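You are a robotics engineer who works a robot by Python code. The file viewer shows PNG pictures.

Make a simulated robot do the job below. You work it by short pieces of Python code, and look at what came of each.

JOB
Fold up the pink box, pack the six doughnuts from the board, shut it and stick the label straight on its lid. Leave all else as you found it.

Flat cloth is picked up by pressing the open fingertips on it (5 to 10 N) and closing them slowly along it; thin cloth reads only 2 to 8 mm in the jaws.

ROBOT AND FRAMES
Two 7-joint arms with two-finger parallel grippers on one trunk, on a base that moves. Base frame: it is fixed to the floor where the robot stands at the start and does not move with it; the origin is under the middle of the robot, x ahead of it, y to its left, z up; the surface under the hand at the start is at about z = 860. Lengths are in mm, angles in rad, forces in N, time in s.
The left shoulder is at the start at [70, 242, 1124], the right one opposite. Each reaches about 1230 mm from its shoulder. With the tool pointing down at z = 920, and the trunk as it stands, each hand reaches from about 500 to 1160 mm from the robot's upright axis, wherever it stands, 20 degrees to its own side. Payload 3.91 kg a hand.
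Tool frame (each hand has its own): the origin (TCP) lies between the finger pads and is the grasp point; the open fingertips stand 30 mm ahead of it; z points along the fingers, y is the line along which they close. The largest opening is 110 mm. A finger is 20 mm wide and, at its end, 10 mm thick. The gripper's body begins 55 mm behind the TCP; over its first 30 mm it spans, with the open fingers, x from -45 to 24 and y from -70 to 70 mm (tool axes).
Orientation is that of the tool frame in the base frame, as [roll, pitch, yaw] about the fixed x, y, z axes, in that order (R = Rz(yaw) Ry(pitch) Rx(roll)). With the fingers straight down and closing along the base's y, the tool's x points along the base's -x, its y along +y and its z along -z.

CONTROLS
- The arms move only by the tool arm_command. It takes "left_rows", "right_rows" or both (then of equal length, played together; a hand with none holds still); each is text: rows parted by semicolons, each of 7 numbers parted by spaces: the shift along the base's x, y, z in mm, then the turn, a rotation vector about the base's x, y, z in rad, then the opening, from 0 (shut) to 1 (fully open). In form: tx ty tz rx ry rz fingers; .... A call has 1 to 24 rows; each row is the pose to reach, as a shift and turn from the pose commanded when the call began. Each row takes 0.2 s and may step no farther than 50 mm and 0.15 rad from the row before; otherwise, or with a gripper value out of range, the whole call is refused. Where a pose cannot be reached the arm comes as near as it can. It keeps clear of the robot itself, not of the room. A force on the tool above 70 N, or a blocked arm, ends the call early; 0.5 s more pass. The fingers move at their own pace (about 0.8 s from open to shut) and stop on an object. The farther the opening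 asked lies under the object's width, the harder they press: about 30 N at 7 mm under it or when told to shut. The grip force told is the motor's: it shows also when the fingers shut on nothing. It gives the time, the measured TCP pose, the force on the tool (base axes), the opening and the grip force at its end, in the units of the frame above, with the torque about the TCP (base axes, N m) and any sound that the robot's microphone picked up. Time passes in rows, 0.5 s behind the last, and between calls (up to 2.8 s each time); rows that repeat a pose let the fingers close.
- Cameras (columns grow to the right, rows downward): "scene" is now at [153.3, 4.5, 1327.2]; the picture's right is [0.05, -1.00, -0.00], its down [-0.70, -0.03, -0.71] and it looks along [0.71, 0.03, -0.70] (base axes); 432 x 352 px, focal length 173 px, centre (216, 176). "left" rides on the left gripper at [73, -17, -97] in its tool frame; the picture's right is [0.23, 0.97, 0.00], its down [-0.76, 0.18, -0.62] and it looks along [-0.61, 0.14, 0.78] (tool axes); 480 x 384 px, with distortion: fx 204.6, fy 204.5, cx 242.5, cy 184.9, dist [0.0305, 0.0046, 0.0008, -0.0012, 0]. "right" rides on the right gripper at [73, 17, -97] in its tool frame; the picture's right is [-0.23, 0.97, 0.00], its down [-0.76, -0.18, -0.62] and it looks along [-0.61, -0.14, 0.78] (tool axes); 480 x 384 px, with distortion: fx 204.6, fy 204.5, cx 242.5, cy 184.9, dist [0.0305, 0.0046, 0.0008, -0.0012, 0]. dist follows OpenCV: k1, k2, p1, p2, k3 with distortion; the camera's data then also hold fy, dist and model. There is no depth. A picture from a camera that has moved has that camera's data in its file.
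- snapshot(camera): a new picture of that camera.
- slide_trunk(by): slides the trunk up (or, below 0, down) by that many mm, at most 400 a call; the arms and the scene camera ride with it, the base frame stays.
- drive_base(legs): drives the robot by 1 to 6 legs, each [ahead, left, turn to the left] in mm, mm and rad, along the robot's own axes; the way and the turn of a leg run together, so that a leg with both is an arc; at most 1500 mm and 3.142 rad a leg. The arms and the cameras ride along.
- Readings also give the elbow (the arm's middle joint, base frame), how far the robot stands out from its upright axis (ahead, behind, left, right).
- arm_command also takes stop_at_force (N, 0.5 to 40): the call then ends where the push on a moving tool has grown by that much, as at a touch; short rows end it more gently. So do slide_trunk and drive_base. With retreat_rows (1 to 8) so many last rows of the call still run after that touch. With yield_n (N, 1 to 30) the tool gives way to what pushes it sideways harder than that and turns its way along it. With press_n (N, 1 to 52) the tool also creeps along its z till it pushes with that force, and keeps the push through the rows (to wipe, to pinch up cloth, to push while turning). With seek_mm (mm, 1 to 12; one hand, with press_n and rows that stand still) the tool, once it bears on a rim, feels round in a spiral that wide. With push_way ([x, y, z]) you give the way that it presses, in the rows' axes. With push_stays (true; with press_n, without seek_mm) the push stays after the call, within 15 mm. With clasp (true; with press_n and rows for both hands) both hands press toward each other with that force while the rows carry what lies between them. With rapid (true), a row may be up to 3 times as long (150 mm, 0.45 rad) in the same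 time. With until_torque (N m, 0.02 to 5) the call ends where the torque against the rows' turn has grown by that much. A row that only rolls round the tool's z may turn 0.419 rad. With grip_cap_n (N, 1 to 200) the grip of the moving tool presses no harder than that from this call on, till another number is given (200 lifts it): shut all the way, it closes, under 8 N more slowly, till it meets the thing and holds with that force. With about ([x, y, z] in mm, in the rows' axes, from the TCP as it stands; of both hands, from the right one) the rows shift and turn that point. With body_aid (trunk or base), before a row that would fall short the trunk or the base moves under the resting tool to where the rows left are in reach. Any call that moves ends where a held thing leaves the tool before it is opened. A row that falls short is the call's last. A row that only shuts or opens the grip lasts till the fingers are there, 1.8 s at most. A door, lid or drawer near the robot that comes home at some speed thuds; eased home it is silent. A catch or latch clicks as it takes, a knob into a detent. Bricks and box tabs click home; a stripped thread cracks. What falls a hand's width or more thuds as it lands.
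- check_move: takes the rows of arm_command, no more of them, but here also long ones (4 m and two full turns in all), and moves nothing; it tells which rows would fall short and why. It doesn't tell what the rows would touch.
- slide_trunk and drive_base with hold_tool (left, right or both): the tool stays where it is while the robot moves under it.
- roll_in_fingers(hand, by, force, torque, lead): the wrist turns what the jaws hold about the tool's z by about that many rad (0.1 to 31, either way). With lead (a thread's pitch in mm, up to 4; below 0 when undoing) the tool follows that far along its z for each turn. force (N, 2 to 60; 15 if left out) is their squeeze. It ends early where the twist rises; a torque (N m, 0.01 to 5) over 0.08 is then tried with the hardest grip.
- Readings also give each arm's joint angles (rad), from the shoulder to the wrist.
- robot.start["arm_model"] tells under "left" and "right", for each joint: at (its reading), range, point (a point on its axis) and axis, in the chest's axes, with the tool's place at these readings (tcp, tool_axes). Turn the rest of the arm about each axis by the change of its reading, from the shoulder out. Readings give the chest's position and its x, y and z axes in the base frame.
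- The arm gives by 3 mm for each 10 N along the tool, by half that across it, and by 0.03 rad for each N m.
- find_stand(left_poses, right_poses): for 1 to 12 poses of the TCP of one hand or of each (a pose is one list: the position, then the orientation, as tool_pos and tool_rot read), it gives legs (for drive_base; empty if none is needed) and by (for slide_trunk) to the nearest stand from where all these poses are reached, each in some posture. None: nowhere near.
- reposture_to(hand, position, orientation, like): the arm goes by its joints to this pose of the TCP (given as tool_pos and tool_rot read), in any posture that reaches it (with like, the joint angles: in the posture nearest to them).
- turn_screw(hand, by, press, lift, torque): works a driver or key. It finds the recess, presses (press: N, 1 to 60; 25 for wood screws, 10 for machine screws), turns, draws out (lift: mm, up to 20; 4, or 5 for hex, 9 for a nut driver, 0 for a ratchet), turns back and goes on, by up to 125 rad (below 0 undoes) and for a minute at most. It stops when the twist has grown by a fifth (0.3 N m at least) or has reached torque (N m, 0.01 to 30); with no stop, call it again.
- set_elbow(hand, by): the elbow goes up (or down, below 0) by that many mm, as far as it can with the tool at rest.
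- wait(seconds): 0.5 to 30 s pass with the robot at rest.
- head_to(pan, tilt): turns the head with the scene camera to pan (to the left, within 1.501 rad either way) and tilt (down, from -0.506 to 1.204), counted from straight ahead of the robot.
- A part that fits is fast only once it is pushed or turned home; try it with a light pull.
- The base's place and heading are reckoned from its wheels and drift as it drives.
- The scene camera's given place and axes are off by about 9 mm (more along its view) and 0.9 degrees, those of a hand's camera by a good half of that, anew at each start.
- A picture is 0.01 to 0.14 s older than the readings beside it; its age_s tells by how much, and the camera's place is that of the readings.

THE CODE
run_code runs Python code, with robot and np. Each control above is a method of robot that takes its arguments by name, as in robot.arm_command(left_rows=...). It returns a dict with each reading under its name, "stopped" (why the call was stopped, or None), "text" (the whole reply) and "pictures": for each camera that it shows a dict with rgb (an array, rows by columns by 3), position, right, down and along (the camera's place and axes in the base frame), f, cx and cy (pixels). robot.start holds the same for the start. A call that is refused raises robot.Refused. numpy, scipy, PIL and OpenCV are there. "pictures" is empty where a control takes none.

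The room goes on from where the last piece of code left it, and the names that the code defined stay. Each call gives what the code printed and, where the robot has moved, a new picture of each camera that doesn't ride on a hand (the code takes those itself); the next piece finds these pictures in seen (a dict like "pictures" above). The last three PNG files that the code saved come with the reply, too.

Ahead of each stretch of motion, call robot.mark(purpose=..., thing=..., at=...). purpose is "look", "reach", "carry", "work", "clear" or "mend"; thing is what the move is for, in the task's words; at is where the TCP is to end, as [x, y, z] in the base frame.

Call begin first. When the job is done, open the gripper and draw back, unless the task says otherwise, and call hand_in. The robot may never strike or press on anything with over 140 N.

Request:
begin()

```text
The code runs in /workdir/runs/start0.
clock: 0.0
left_tool_pos: [674.0, 308.2, 1043.8]
left_tool_rot: [3.14, -0.002, -3.14]
left_force: [-0.6, 0.7, 0.3]
left_ft_torque: [0.01, 0.01, 0.0]
left_finger_gap: 109.7
left_gripper_force: 0.0
left_joint angles: [1.281, 0.991, -0.974, 2.044, 1.581, -1.951, 1.007]
left_elbow: [383.6, 676.2, 1050.1]
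right_tool_pos: [767.5, -315.3, 990.6]
right_tool_rot: [3.141, -0.001, -3.14]
right_force: [-0.1, 0.4, -0.2]
right_ft_torque: [-0.01, 0.01, -0.04]
right_finger_gap: 110.2
right_gripper_force: 0.0
right_joint angles: [1.168, 0.866, -0.902, 1.831, -1.752, 1.967, -2.302]
right_elbow: [421.3, -636.3, 1000.7]
trunk travel left (down, up): [-569.0, 371.0]
robot x, y, heading: [-3.6, -1.3, 0.001]
stands out: [834.0, 270.0, 774.0, 734.0]
chest position: [12.1, 0.1, 1123.9]
chest axes: [[1.0, 0.0, -0.0092], [0.0, 1.0, -0.0002], [0.0092, 0.0002, 1.0]]
head pan, tilt: [0.047, 0.771]
at 0 s; pictures: scene
```

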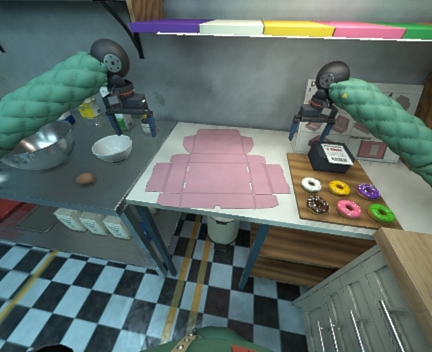

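```python
import numpy as np, cv2
from PIL import Image
print(robot.start.keys())
print(robot.start['arm_model'])
pics={}
for c in ['scene','left','right']:
    r=robot.snapshot(camera=c)
    p=r['pictures'][c]
    pics[c]=p
    print(c,{k:v for k,v in p.items() if k!='rgb'})
    im=Image.fromarray(p['rgb']); im=im.resize((im.width*3,im.height*3),Image.LANCZOS); im.save(f'{c}0.png')
print(r['text'])
```

```text
dict_keys(['stopped', 'text', 'clock', 'left_tool_pos', 'left_tool_rot', 'left_force', 'left_ft_torque', 'left_finger_gap', 'left_gripper_force', 'left_joint angles', 'left_elbow', 'right_tool_pos', 'right_tool_rot', 'right_force', 'right_ft_torque', 'right_finger_gap', 'right_gripper_force', 'right_joint angles', 'right_elbow', 'trunk travel left (down, up)', 'robot x, y, heading', 'stands out', 'chest position', 'chest axes', 'head pan, tilt', 'pictures', 'arm_model'])
{'left': {'at': [1.2809, 0.99135, -0.97354, 2.04465, 1.58127, -1.9511, 1.00723], 'range': [[-1.15192, 2.96706], [-0.40143, 2.56563], [-2.56563, 2.56563], [0.03491, 2.51327], [-2.86234, 2.86234], [-2.00713, 2.00713], [-3.00197, 3.00197]], 'point': [[59.6, 155.6, 1.3], [59.6, 242.3, 1.3], [145.0, 378.0, -23.2], [374.6, 678.0, -67.6], [484.2, 572.6, -6.1], [650.6, 306.2, 122.7], [651.5, 306.3, 67.7]], 'axis': [[0.0, -1.0, -0.0002], [0.2769, -0.0002, 0.9609], [-0.5261, -0.8368, 0.1515], [0.2232, -0.3078, -0.9249], [-0.4901, 0.7848, -0.3794], [-0.8449, -0.5347, -0.0147], [-0.0172, -0.0004, 0.9999]], 'slides': [False, False, False, False, False, False, False], 'tcp': [653.8, 306.3, -67.3], 'tool_axes': [[-0.9999, -0.0006, -0.0172], [-0.0006, 1.0, 0.0004], [0.0172, 0.0004, -0.9999]]}, 'right': {'at': [1.16745, 0.86551, -0.90199, 1.83033, -1.75214, 1.96629, -2.30261], 'range': [[-1.15192, 2.96706], [-0.40143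, 2.56563], [-2.56563, 2.56563], [0.03491, 2.51327], [-2.86234, 2.86234], [-2.00713, 2.00713], [-3.00197, 3.00197]], 'point': [[59.6, -156.1, 1.3], [59.6, -242.7, 1.3], [156.7, -366.2, -39.2], [412.6, -635.6, -120.7], [539.0, -548.4, -63.1], [746.0, -315.2, 71.2], [746.9, -315.2, 16.2]], 'axis': [[0.0, -1.0, -0.0002], [-0.3839, 0.0002, -0.9234], [0.5985, -0.7614, -0.249], [-0.1348, -0.4021, 0.9056], [0.6096, 0.6869, 0.3957], [-0.744, 0.668, -0.0133], [0.0175, -0.0004, -0.9998]], 'slides': [False, False, False, False, False, False, False], 'tcp': [749.3, -315.3, -118.8], 'tool_axes': [[-0.9998, -0.0004, -0.0175], [-0.0004, 1.0, -0.0004], [0.0175, -0.0004, -0.9998]]}}
scene {'position': array([ 153.3,    4.5, 1327.2]), 'right': array([ 4.690e-02, -9.989e-01, -2.000e-04]), 'down': array([-0.7029, -0.0329, -0.7105]), 'along': array([ 0.7097,  0.0335, -0.7037]), 'f': 173.2, 'cx': 216.0, 'cy': 176.0, 'age_s': 0.034}
left {'position': array([ 600.5,  289.8, 1140.7]), 'right': array([-2.278e-01,  9.737e-01, -3.000e-04]), 'down': array([0.7616, 0.1783, 0.6232]), 'along': array([ 0.6069,  0.1416, -0.7821]), 'f': 204.6, 'cx': 242.5, 'cy': 184.9, 'fy': 204.5, 'dist': array([ 0.0305,  0.0046,  0.0008, -0.0012,  0.    ]), 'model': 'radial', 'age_s': 0.041}
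right {'position': array([ 696.8, -298.6, 1087.9]), 'right': array([ 0.2267,  0.9739, -0.0025]), 'down': array([ 0.763 , -0.1759,  0.6221]), 'along': array([ 0.6054, -0.1429, -0.7829]), 'f': 204.6, 'cx': 242.5, 'cy': 184.9, 'fy': 204.5, 'dist': array([ 0.0305,  0.0046,  0.0008, -0.0012,  0.    ]), 'model': 'radial', 'age_s': 0.025}
taken
at 0 s; pictures: scene0.png, left0.png, right0.png
```

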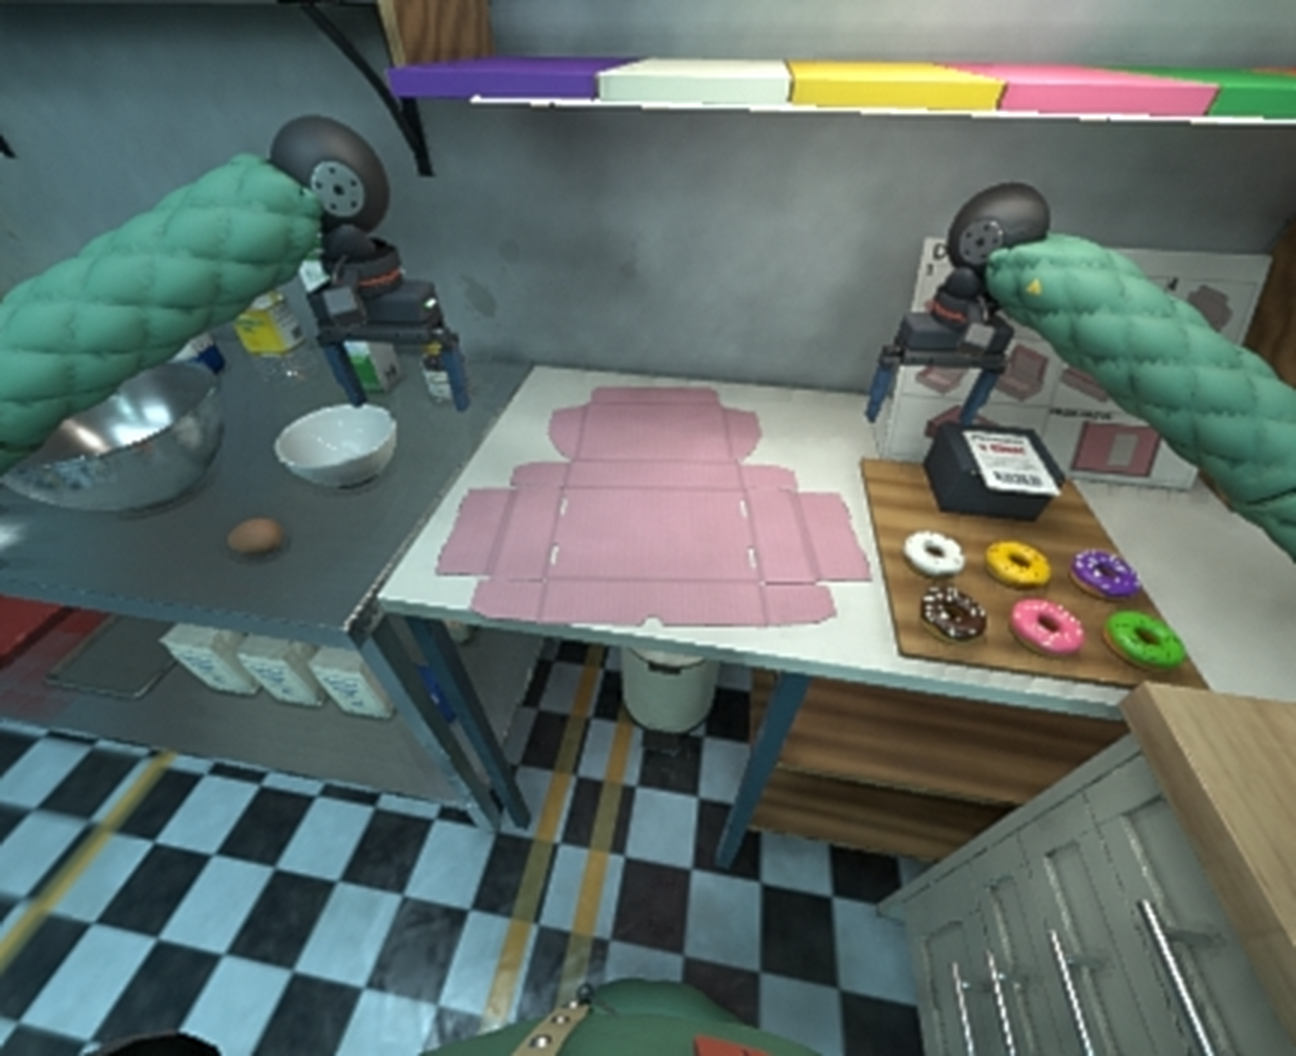

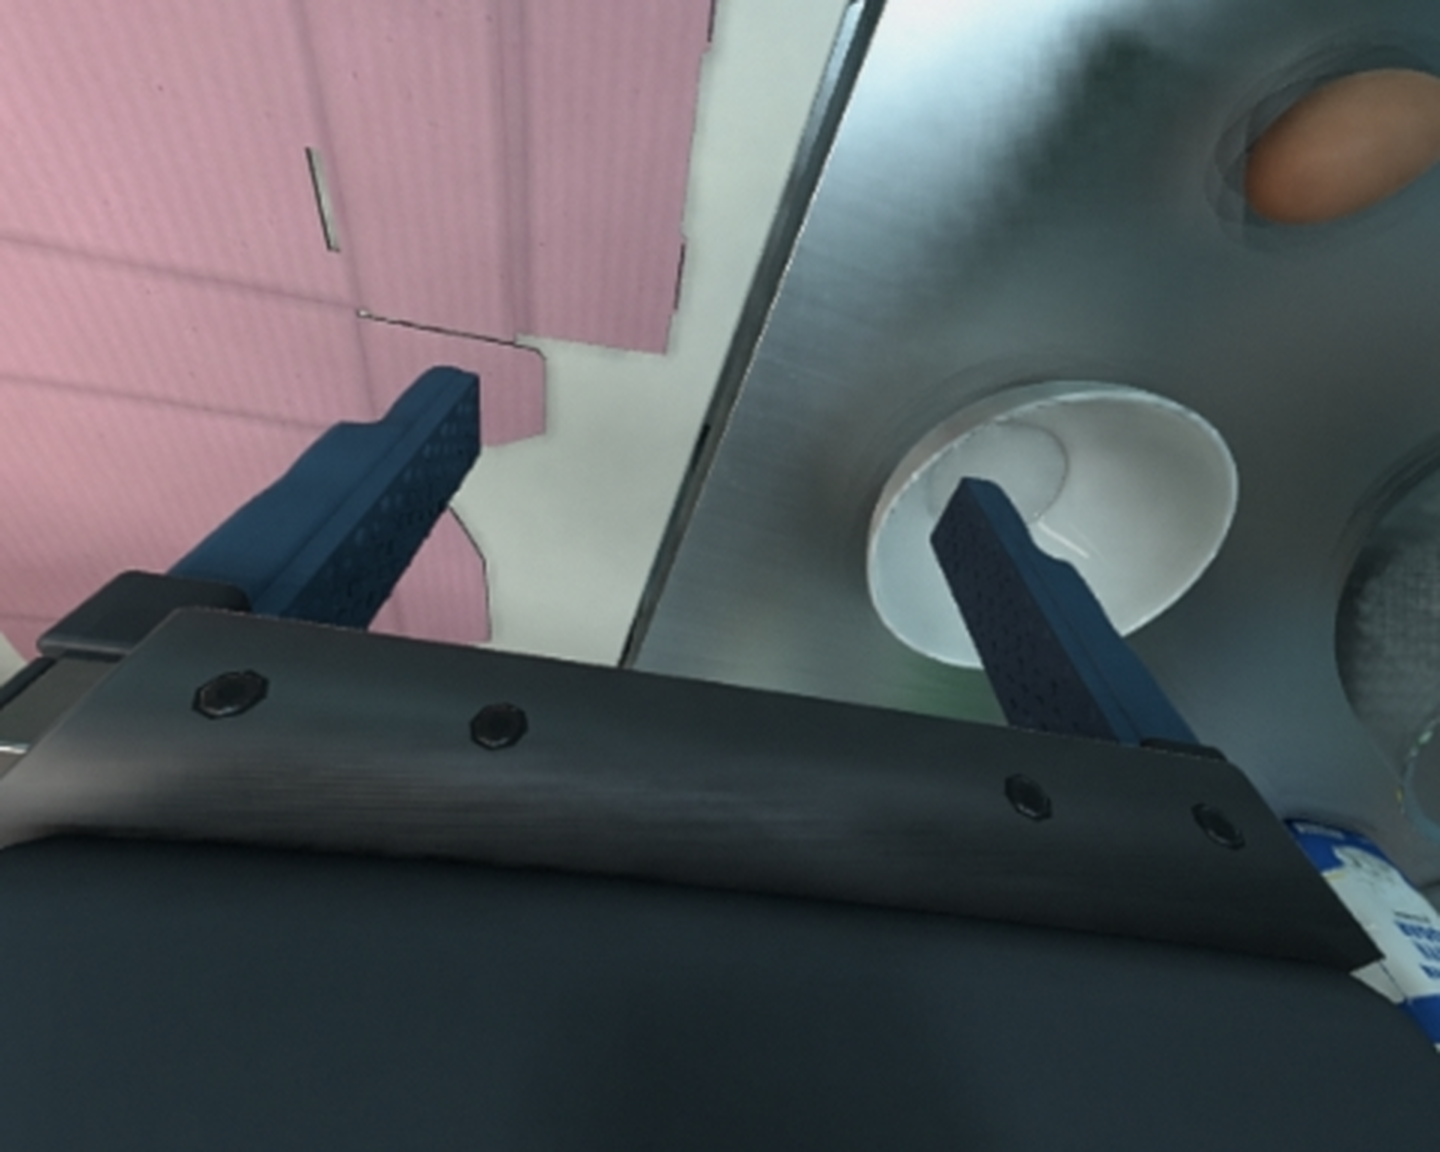

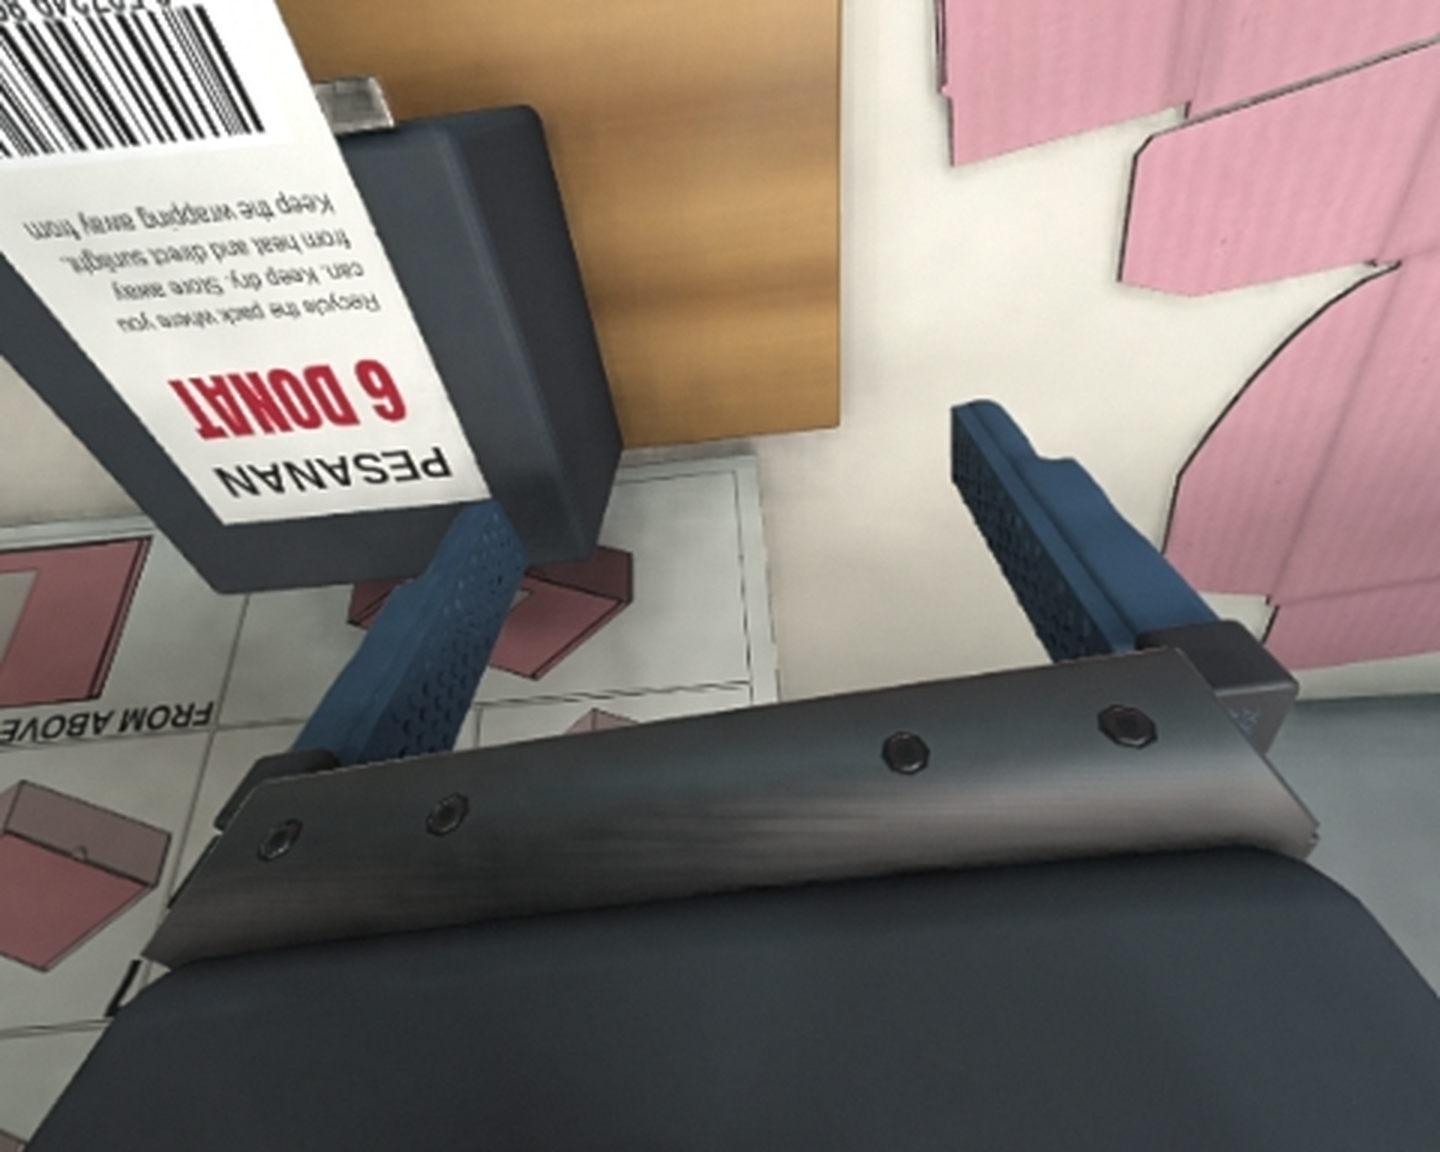

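```python
from scipy.spatial.transform import Rotation as Rot
def K(p):
    return np.array([[p['f'],0,p['cx']],[0,p.get('fy',p['f']),p['cy']],[0,0,1.]])
def Dd(p): return np.array(p.get('dist',np.zeros(5)),float)
def proj(p,P):
    P=np.atleast_2d(np.array(P,float))-p['position']
    R=np.array([p['right'],p['down'],p['along']])
    Q=P@R.T
    x=Q[:,0]/Q[:,2];y=Q[:,1]/Q[:,2]
    k1,k2,p1,p2,k3=Dd(p)
    r2=x*x+y*y
    rad=1+k1*r2+k2*r2*r2+k3*r2**3
    xd=x*rad+2*p1*x*y+p2*(r2+2*x*x); yd=y*rad+p1*(r2+2*y*y)+2*p2*x*y
    uv=np.stack([p['f']*xd+p['cx'],p.get('fy',p['f'])*yd+p['cy']],1)
    uv[Q[:,2]<=1]=-1e4
    return uv
def ray(p,u,v):
    n=cv2.undistortPoints(np.array([[[u,v]]],float),K(p),Dd(p))[0,0]
    d=n[0]*p['right']+n[1]*p['down']+p['along']
    return d/np.linalg.norm(d)
def back(p,u,v,z):
    d=ray(p,u,v); t=(z-p['position'][2])/d[2]
    return p['position']+t*d
def top(p,z,xr,yr,s=2,grid=50,name=None):
    xs=np.arange(xr[1],xr[0],-1/s); ys=np.arange(yr[1],yr[0],-1/s)
    X,Y=np.meshgrid(xs,ys,indexing='ij')
    uv=proj(p,np.stack([X.ravel(),Y.ravel(),np.full(X.size,z)],1)).astype(np.float32)
    im=cv2.remap(p['rgb'],uv[:,0].reshape(X.shape),uv[:,1].reshape(X.shape),cv2.INTER_CUBIC)
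    im=np.ascontiguousarray(im)
    if grid:
        for x in range(int(np.ceil(xr[0]/grid)*grid),int(xr[1])+1,grid):
            r=int((xr[1]-x)*s)
            cv2.putText(im,str(x),(2,r-2),cv2.FONT_HERSHEY_SIMPLEX,0.45,(255,255,0),1)
            for y in range(int(np.ceil(yr[0]/grid)*grid),int(yr[1])+1,grid):
                c=int((yr[1]-y)*s)
                cv2.drawMarker(im,(c,r),(0,0,255),cv2.MARKER_CROSS,7,1)
        for y in range(int(np.ceil(yr[0]/grid)*grid),int(yr[1])+1,grid):
            c=int((yr[1]-y)*s)
            cv2.putText(im,str(y),(c-12,14),cv2.FONT_HERSHEY_SIMPLEX,0.45,(255,255,0),1)
    if name: Image.fromarray(im).save(name)
    return im
def avgsnap(c,n=6):
    acc=[]
    for i in range(n):
        p=robot.snapshot(camera=c)['pictures'][c]; acc.append(p['rgb'].astype(float))
    p=dict(p); p['rgb']=np.clip(np.mean(acc,0),0,255).astype(np.uint8); return p
def crop(p,box,s,name):
    im=Image.fromarray(p['rgb']).crop(box); im=im.resize((im.width*s,im.height*s),Image.BICUBIC); im.save(name)
S0=avgsnap('scene');L0=avgsnap('left');R0=avgsnap('right')
top(S0,860,(450,1100),(-620,380),1.5,50,'top.png')
crop(S0,(285,70,432,240),8,'c1.png')
crop(S0,(135,115,300,220),9,'c2.png')
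```

```text
at 0 s; pictures: top.png, c1.png, c2.png
```

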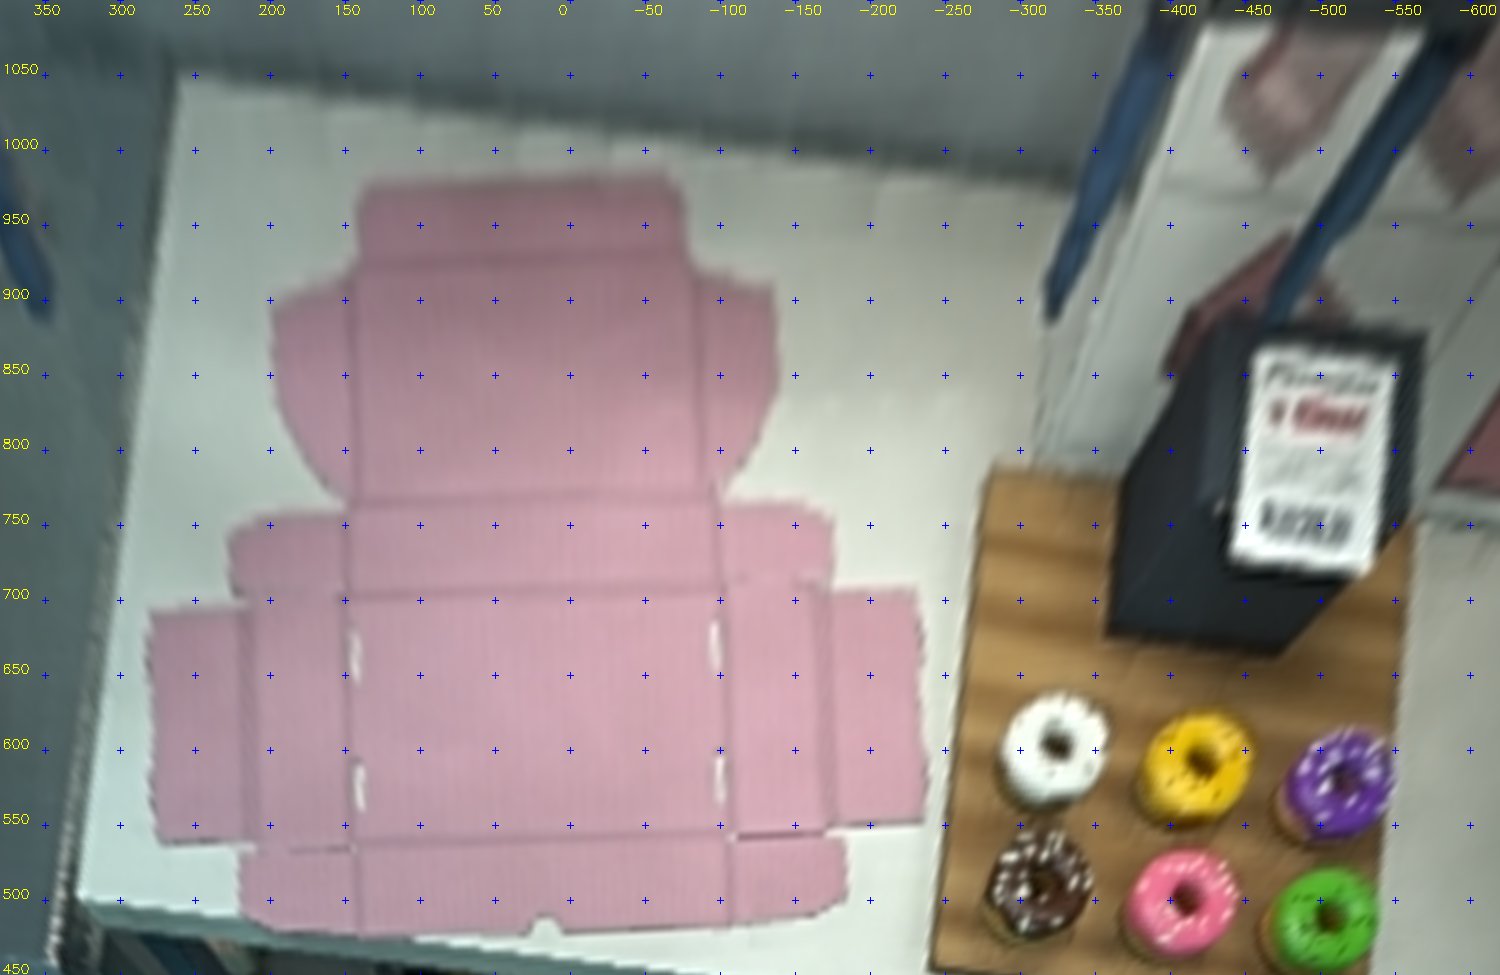

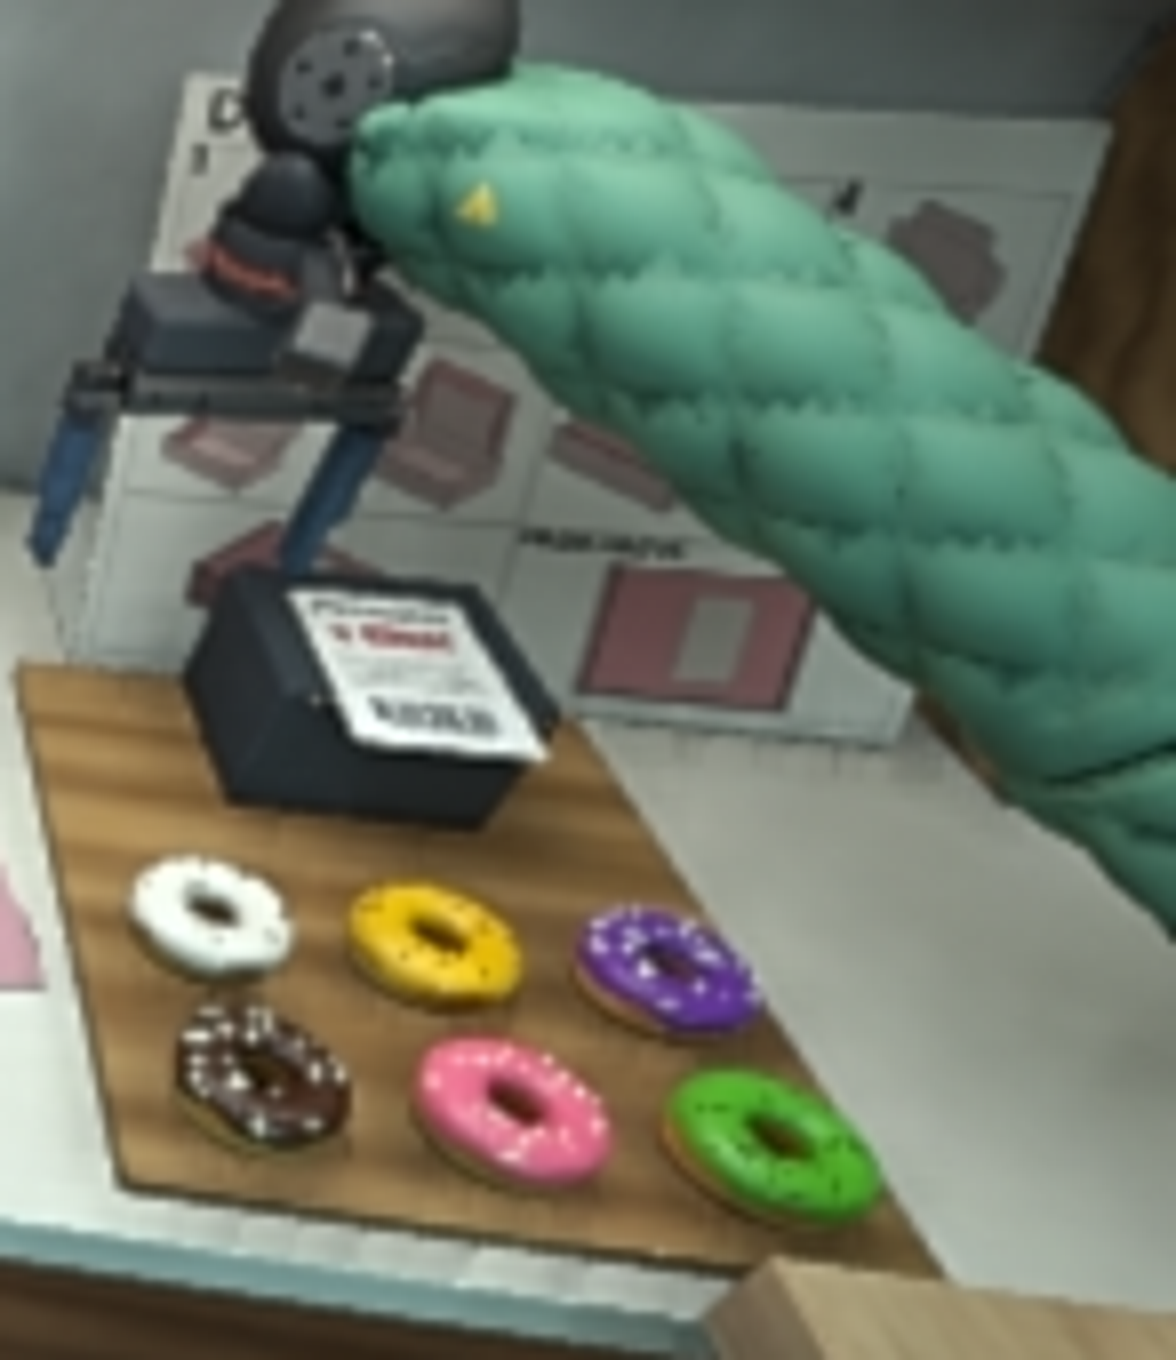

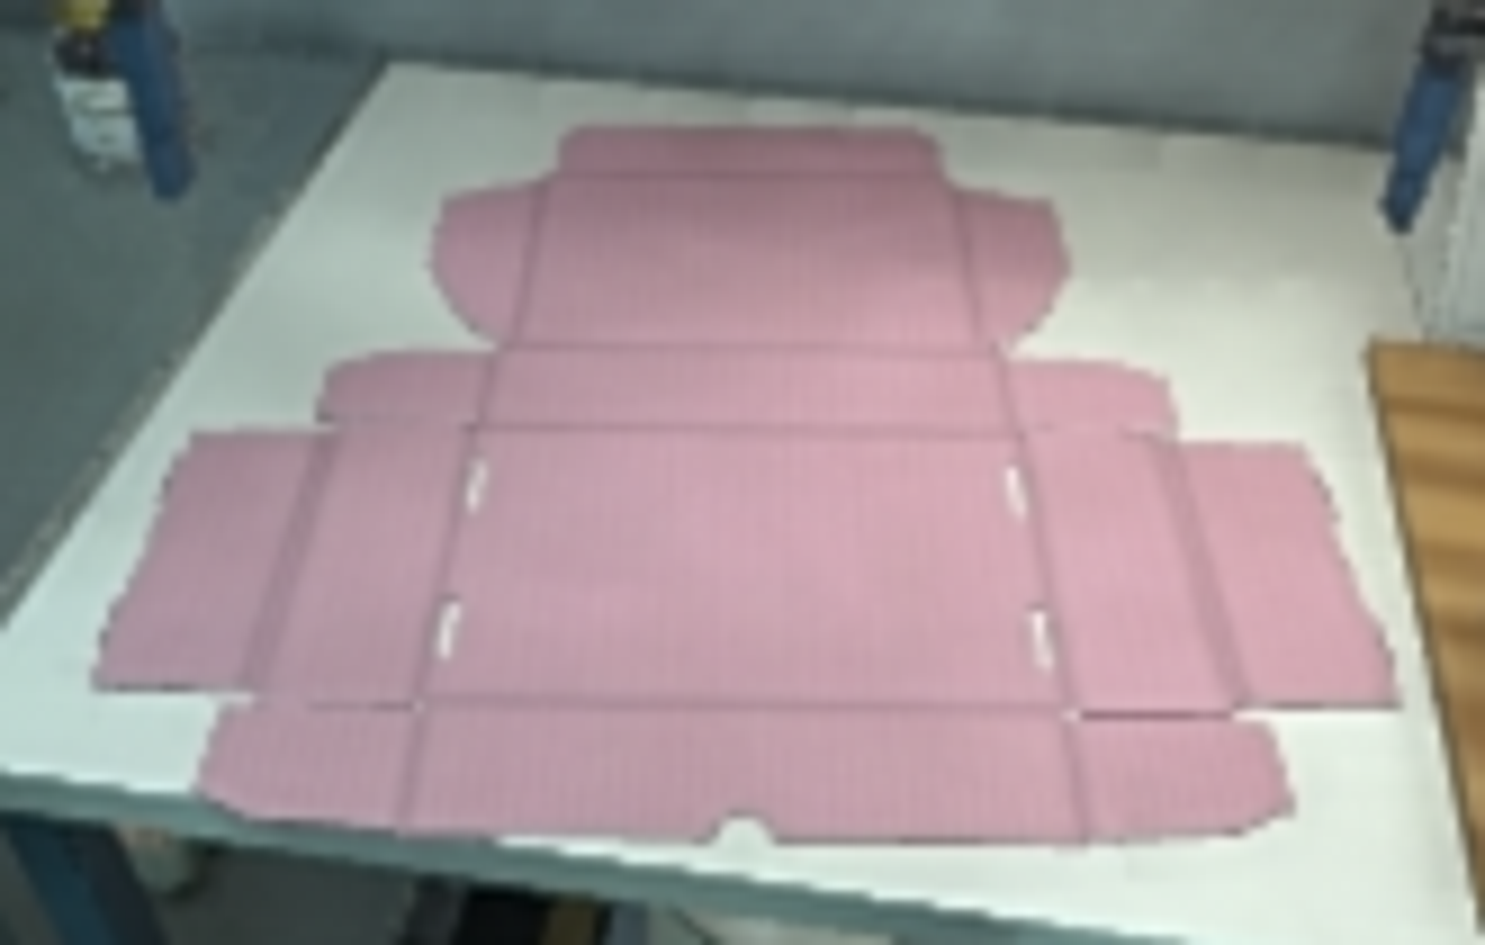

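```python
top(L0,860,(520,1000),(-20,400),3,50,'topL.png')
top(R0,860,(620,1020),(-400,50),3,50,'topR.png')
crop(R0,(290,0,480,240),6,'c1.png')
```

```text
at 0 s; pictures: topL.png, topR.png, c1.png
```

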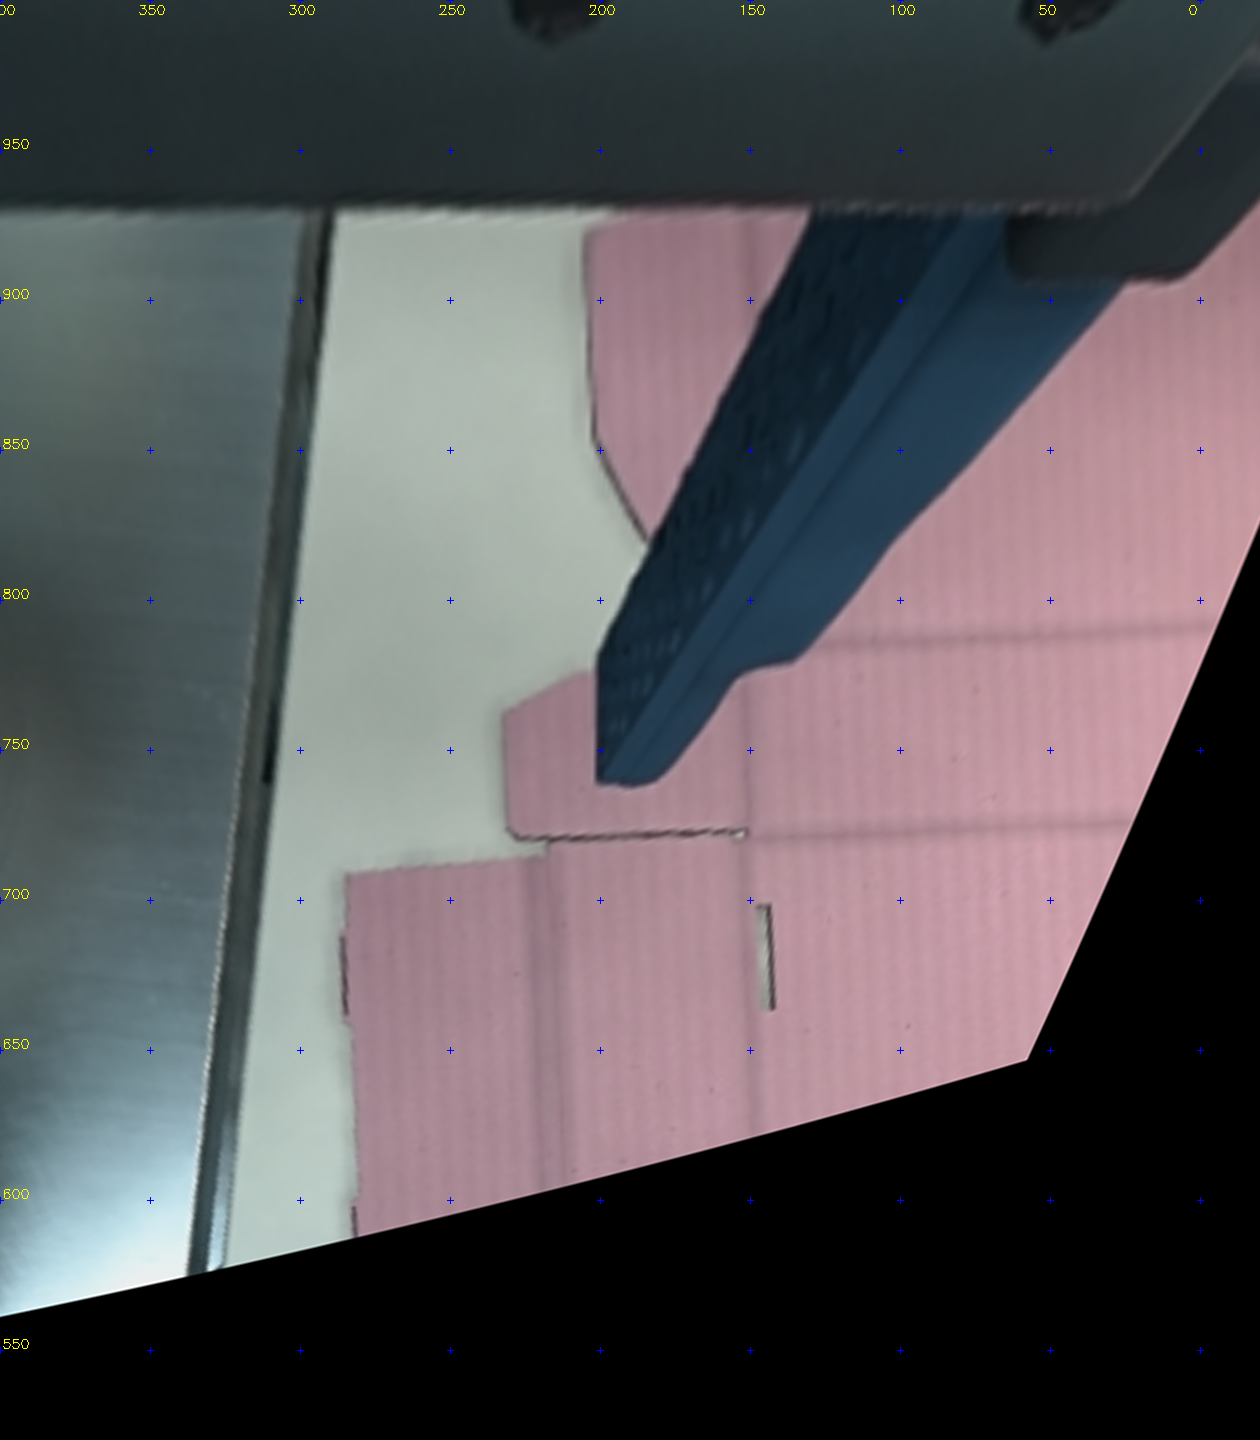

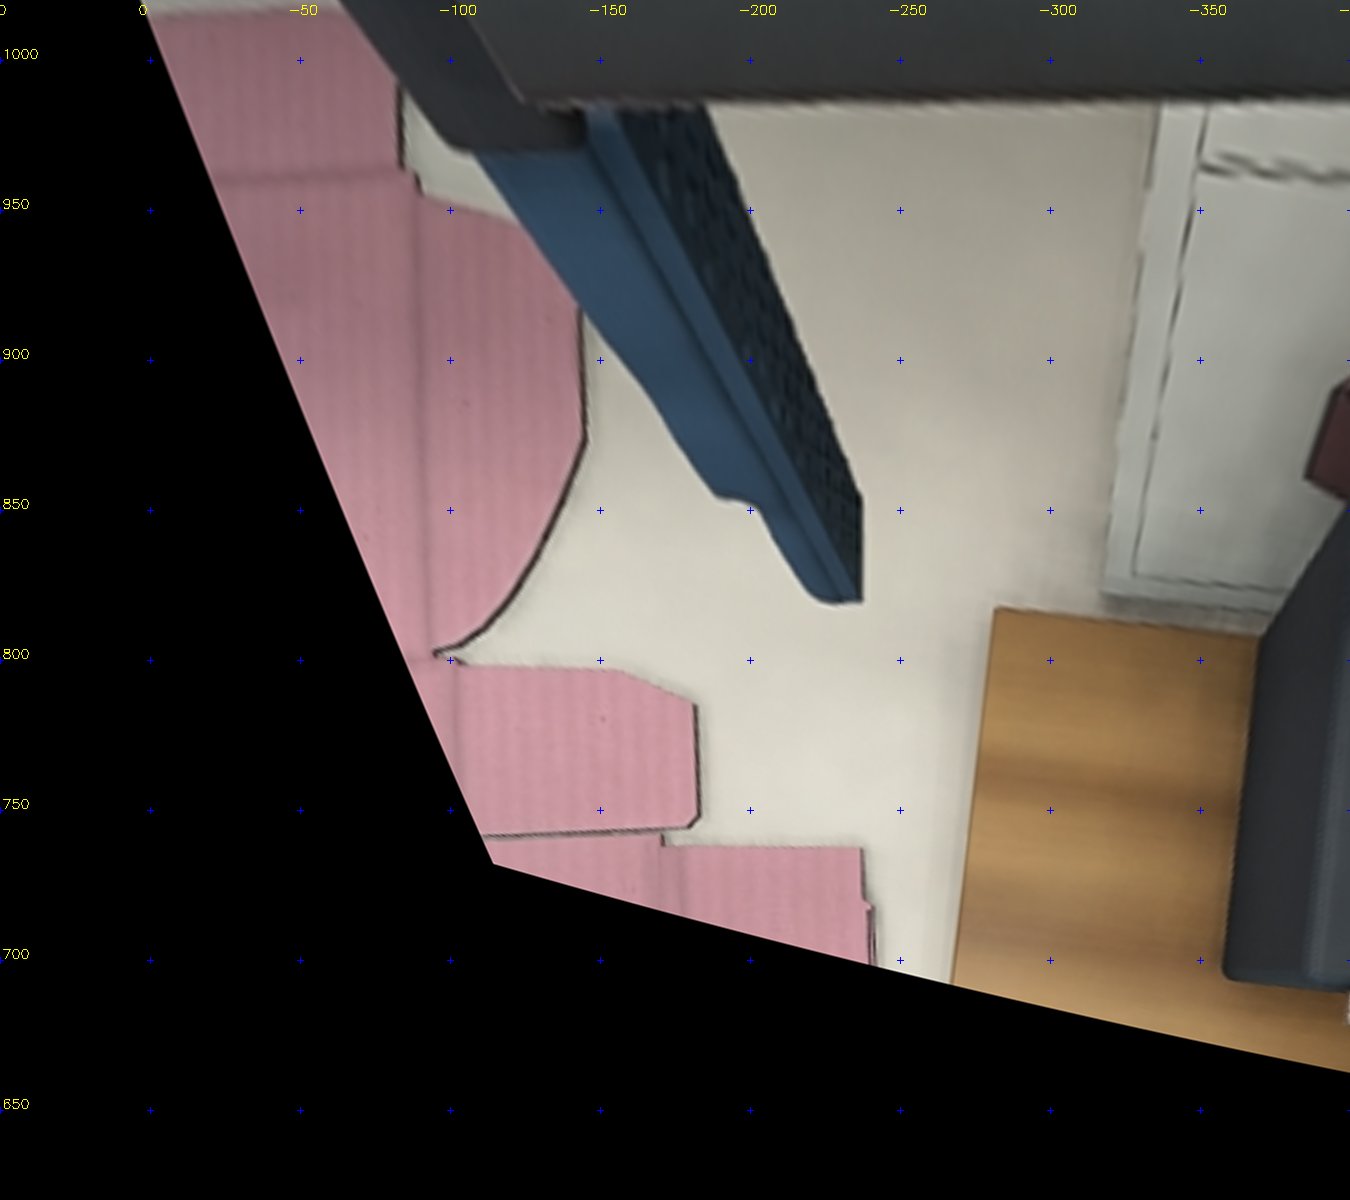

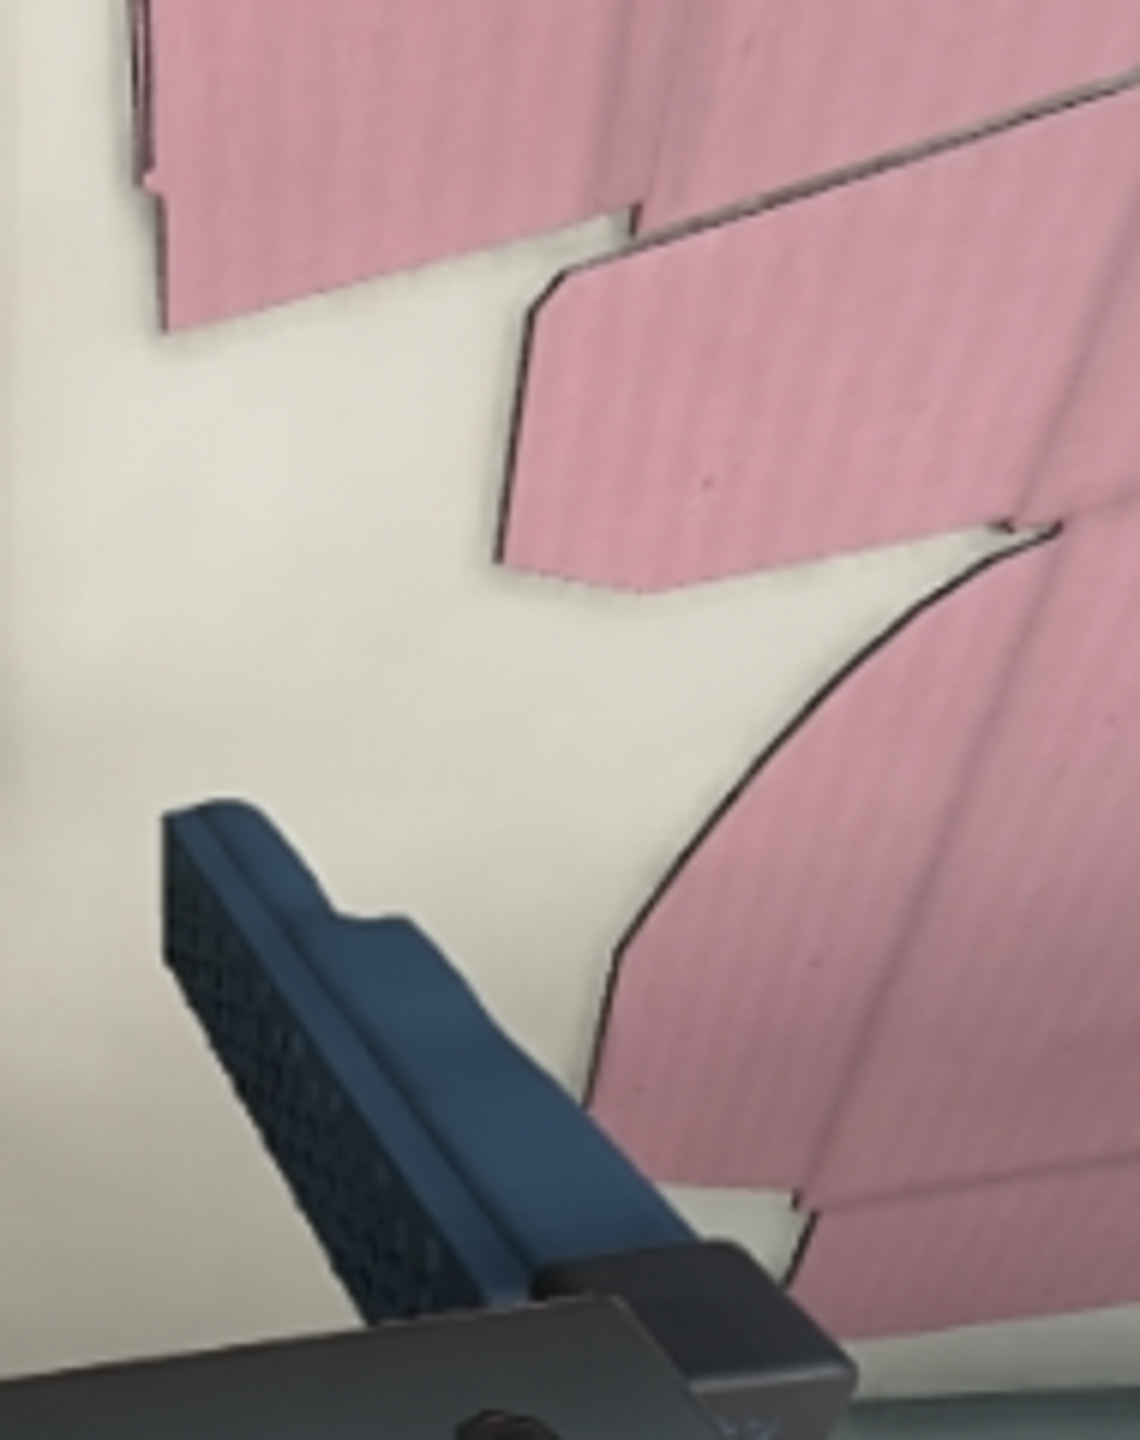

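```python
from scipy.spatial.transform import Slerp
np.set_printoptions(precision=2,suppress=True,linewidth=160)
def Rx(d): return Rot.from_euler('x',d,degrees=True).as_matrix()
def Ry(d): return Rot.from_euler('y',d,degrees=True).as_matrix()
def Rz(d): return Rot.from_euler('z',d,degrees=True).as_matrix()
RD=np.diag([-1.,1,-1])
last=dict(robot.start)
def mpose(h,r=None):
    r=r or last
    return np.array(r[h+'_tool_pos'],float),Rot.from_euler('xyz',r[h+'_tool_rot']).as_matrix()
cmd={h:[*mpose(h),1.0] for h in ('left','right')}
def resync(h):
    p,R=mpose(h); cmd[h][0]=p; cmd[h][1]=R
def rows_of(h,poses):
    p0,R0,_=cmd[h]; out=[]
    for p,R,g in poses:
        rv=Rot.from_matrix(R@R0.T).as_rotvec()
        out.append(' '.join(f'{a:.2f}' for a in (np.array(p)-p0))+' '+' '.join(f'{a:.5f}' for a in rv)+f' {g:.4f}')
    return '; '.join(out)
def dense(h,wps,blend=25,start=None):
    # polyline through waypoints with rounded corners; returns dense samples
    pts=[tuple(start or cmd[h])]+[(np.array(p,float),R,g) for p,R,g in wps]
    P=[];Q=[];G=[]
    for a,b in zip(pts[:-1],pts[1:]):
        rv=Rot.from_matrix(b[1]@a[1].T).as_rotvec()
        n=max(2,int(max(np.linalg.norm(b[0]-a[0]),np.linalg.norm(rv)*333)))
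        for t in np.arange(n)/n:
            P.append(a[0]+(b[0]-a[0])*t);Q.append(Rot.from_matrix(Rot.from_rotvec(rv*t).as_matrix()@a[1]).as_quat());G.append(a[2]+(b[2]-a[2])*t)
    P.append(pts[-1][0]);Q.append(Rot.from_matrix(pts[-1][1]).as_quat());G.append(pts[-1][2])
    P=np.array(P);Q=np.array(Q);G=np.array(G)
    for i in range(1,len(Q)):
        if Q[i]@Q[i-1]<0:Q[i]*=-1
    if blend>0:
        n=len(P);P2=P.copy();Q2=Q.copy()
        for i in range(n):
            w=min(blend,i,n-1-i)
            P2[i]=P[i-w:i+w+1].mean(0);Q2[i]=Q[i-w:i+w+1].mean(0)
        P=P2;Q=Q2/np.linalg.norm(Q2,axis=1)[:,None]
    return P,Q,G
def cost(D):
    P,Q,G=D
    dr=(Rot.from_quat(Q[1:])*Rot.from_quat(Q[:-1]).inv()).magnitude()
    return np.r_[0,np.cumsum(np.maximum(np.maximum(np.linalg.norm(np.diff(P,axis=0),axis=1),dr*333),1e-4))]
def prof(n,ease=True):
    w=np.ones(n)
    if ease and n>=4: w[0]=.5;w[-1]=.4;w[-2]=.8
    return np.cumsum(w)/w.sum(),w.sum()
def samp(D,n,ease=True):
    P,Q,G=D;c=cost(D);s,_=prof(n,ease);out=[]
    for t in s*c[-1]:
        q=np.array([np.interp(t,c,Q[:,k]) for k in range(4)])
        out.append((np.array([np.interp(t,c,P[:,k]) for k in range(3)]),Rot.from_quat(q).as_matrix(),float(np.interp(t,c,G))))
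    return out
def plan(left=None,right=None,step=42,blend=25,ease=True,nmin=1):
    Ds={h:dense(h,w,blend) for h,w in (('left',left),('right',right)) if w}
    L=max(cost(D)[-1] for D in Ds.values());n=nmin
    while L/prof(n,ease)[1]>step:n+=1
    return {h:samp(D,n,ease) for h,D in Ds.items()}
def show(r,hs=('left','right')):
    for h in hs:
        print(h,'pos',r[h+'_tool_pos'],'rot',r[h+'_tool_rot'],'F',r[h+'_force'],'T',r[h+'_ft_torque'],'gap',r[h+'_finger_gap'],'gf',r[h+'_gripper_force'],'q',r[h+'_joint angles'])
    ex=[l for l in r['text'].split('\n') if not l.startswith(('left_','right_','chest','trunk','robot x','stands','head pan','clock'))]
    print('t',r['clock'],'stopped:',r['stopped'],'|',' / '.join(ex))
def run(pl,verbose=True,**kw):
    global last
    n=len(next(iter(pl.values())));k=int(np.ceil(n/24));b=np.linspace(0,n,k+1).round().astype(int)
    for i,j in zip(b[:-1],b[1:]):
        args={h+'_rows':rows_of(h,ps[i:j]) for h,ps in pl.items()}
        r=robot.arm_command(**args,**kw);last=r
        for h,ps in pl.items():
            cmd[h]=[np.array(ps[j-1][0]),ps[j-1][1],ps[j-1][2]]
            if r['stopped'] or 'press_n' in kw or 'yield_n' in kw:
                cmd[h][0]=mpose(h)[0]
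                if r['stopped'] and Rot.from_matrix(mpose(h)[1]@cmd[h][1].T).magnitude()>0.02: resync(h)
        if r['stopped']:break
    if verbose: show(r,tuple(pl))
    return r
def chk(pl):
    n=len(next(iter(pl.values())));idx=np.unique(np.linspace(0,n-1,min(n,24)).round().astype(int))
    r=robot.check_move(**{h+'_rows':rows_of(h,[ps[i] for i in idx]) for h,ps in pl.items()})
    print(n,'rows:',r['text']);return r
TH=1.8
RL=Rz(TH-90)@RD
pl=plan(left=[([552,108,960],RL,1.0)],right=[([720,-200,1000],RD,0.8),([655,-55,950],Rz(TH)@RD,0.55)])
r=chk(pl)
pl2=plan(left=[([552,108,960],RL,1.0),([545,108,893],RL,1.0)],right=[([720,-200,1000],RD,0.8),([655,-55,950],Rz(TH)@RD,0.55),([655,-55,891],Rz(TH)@RD,0.55)])
r=chk(pl2)
print({k:v for k,v in r.items() if k!='text'})
```

```text
14 rows: every row is in reach
15 rows: every row is in reach
{'stopped': None, 'every row is in reach': '', 'pictures': {}}
at 0 s; pictures: scene
```

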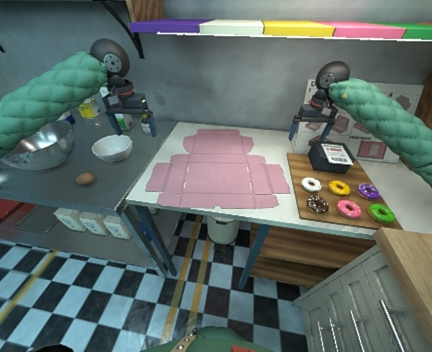

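```python
robot.mark(purpose='reach',thing='pink box',at=[552,108,960])
r=run(pl)
S1=avgsnap('scene');L1=avgsnap('left');R1=avgsnap('right')
V={'L0':(L0,mpose('left',robot.start)),'R0':(R0,mpose('right',robot.start)),'L1':(L1,mpose('left')),'R1':(R1,mpose('right'))}
def big(p,name,s=3):
    im=Image.fromarray(p['rgb']); im=im.resize((im.width*s,im.height*s),Image.BICUBIC); im.save(name)
big(S1,'s.png');big(L1,'l.png');big(R1,'r.png')
```

```text
left pos [549.8, 106.1, 962.1] rot [-3.139, 0.001, 1.598] F [0.5, -0.4, 0.0] T [-0.02, 0.04, 0.0] gap 109.7 gf 0.0 q [1.384, 0.768, -1.292, 2.309, 1.564, -1.768, -0.021]
right pos [652.3, -55.2, 951.7] rot [-3.135, -0.001, -3.117] F [-0.1, 0.6, 0.0] T [0.0, -0.02, 0.03] gap 60.2 gf 0.2 q [1.417, 0.632, -1.349, 2.053, -1.628, 1.747, -1.768]
t 4.3 stopped: None | left joints allow a turn about the tool's z of: [2.967, -2.967] / right joints allow a turn about the tool's z of: [4.712, -1.222]
at 4 s; pictures: scene, s.png, l.png, r.png
```

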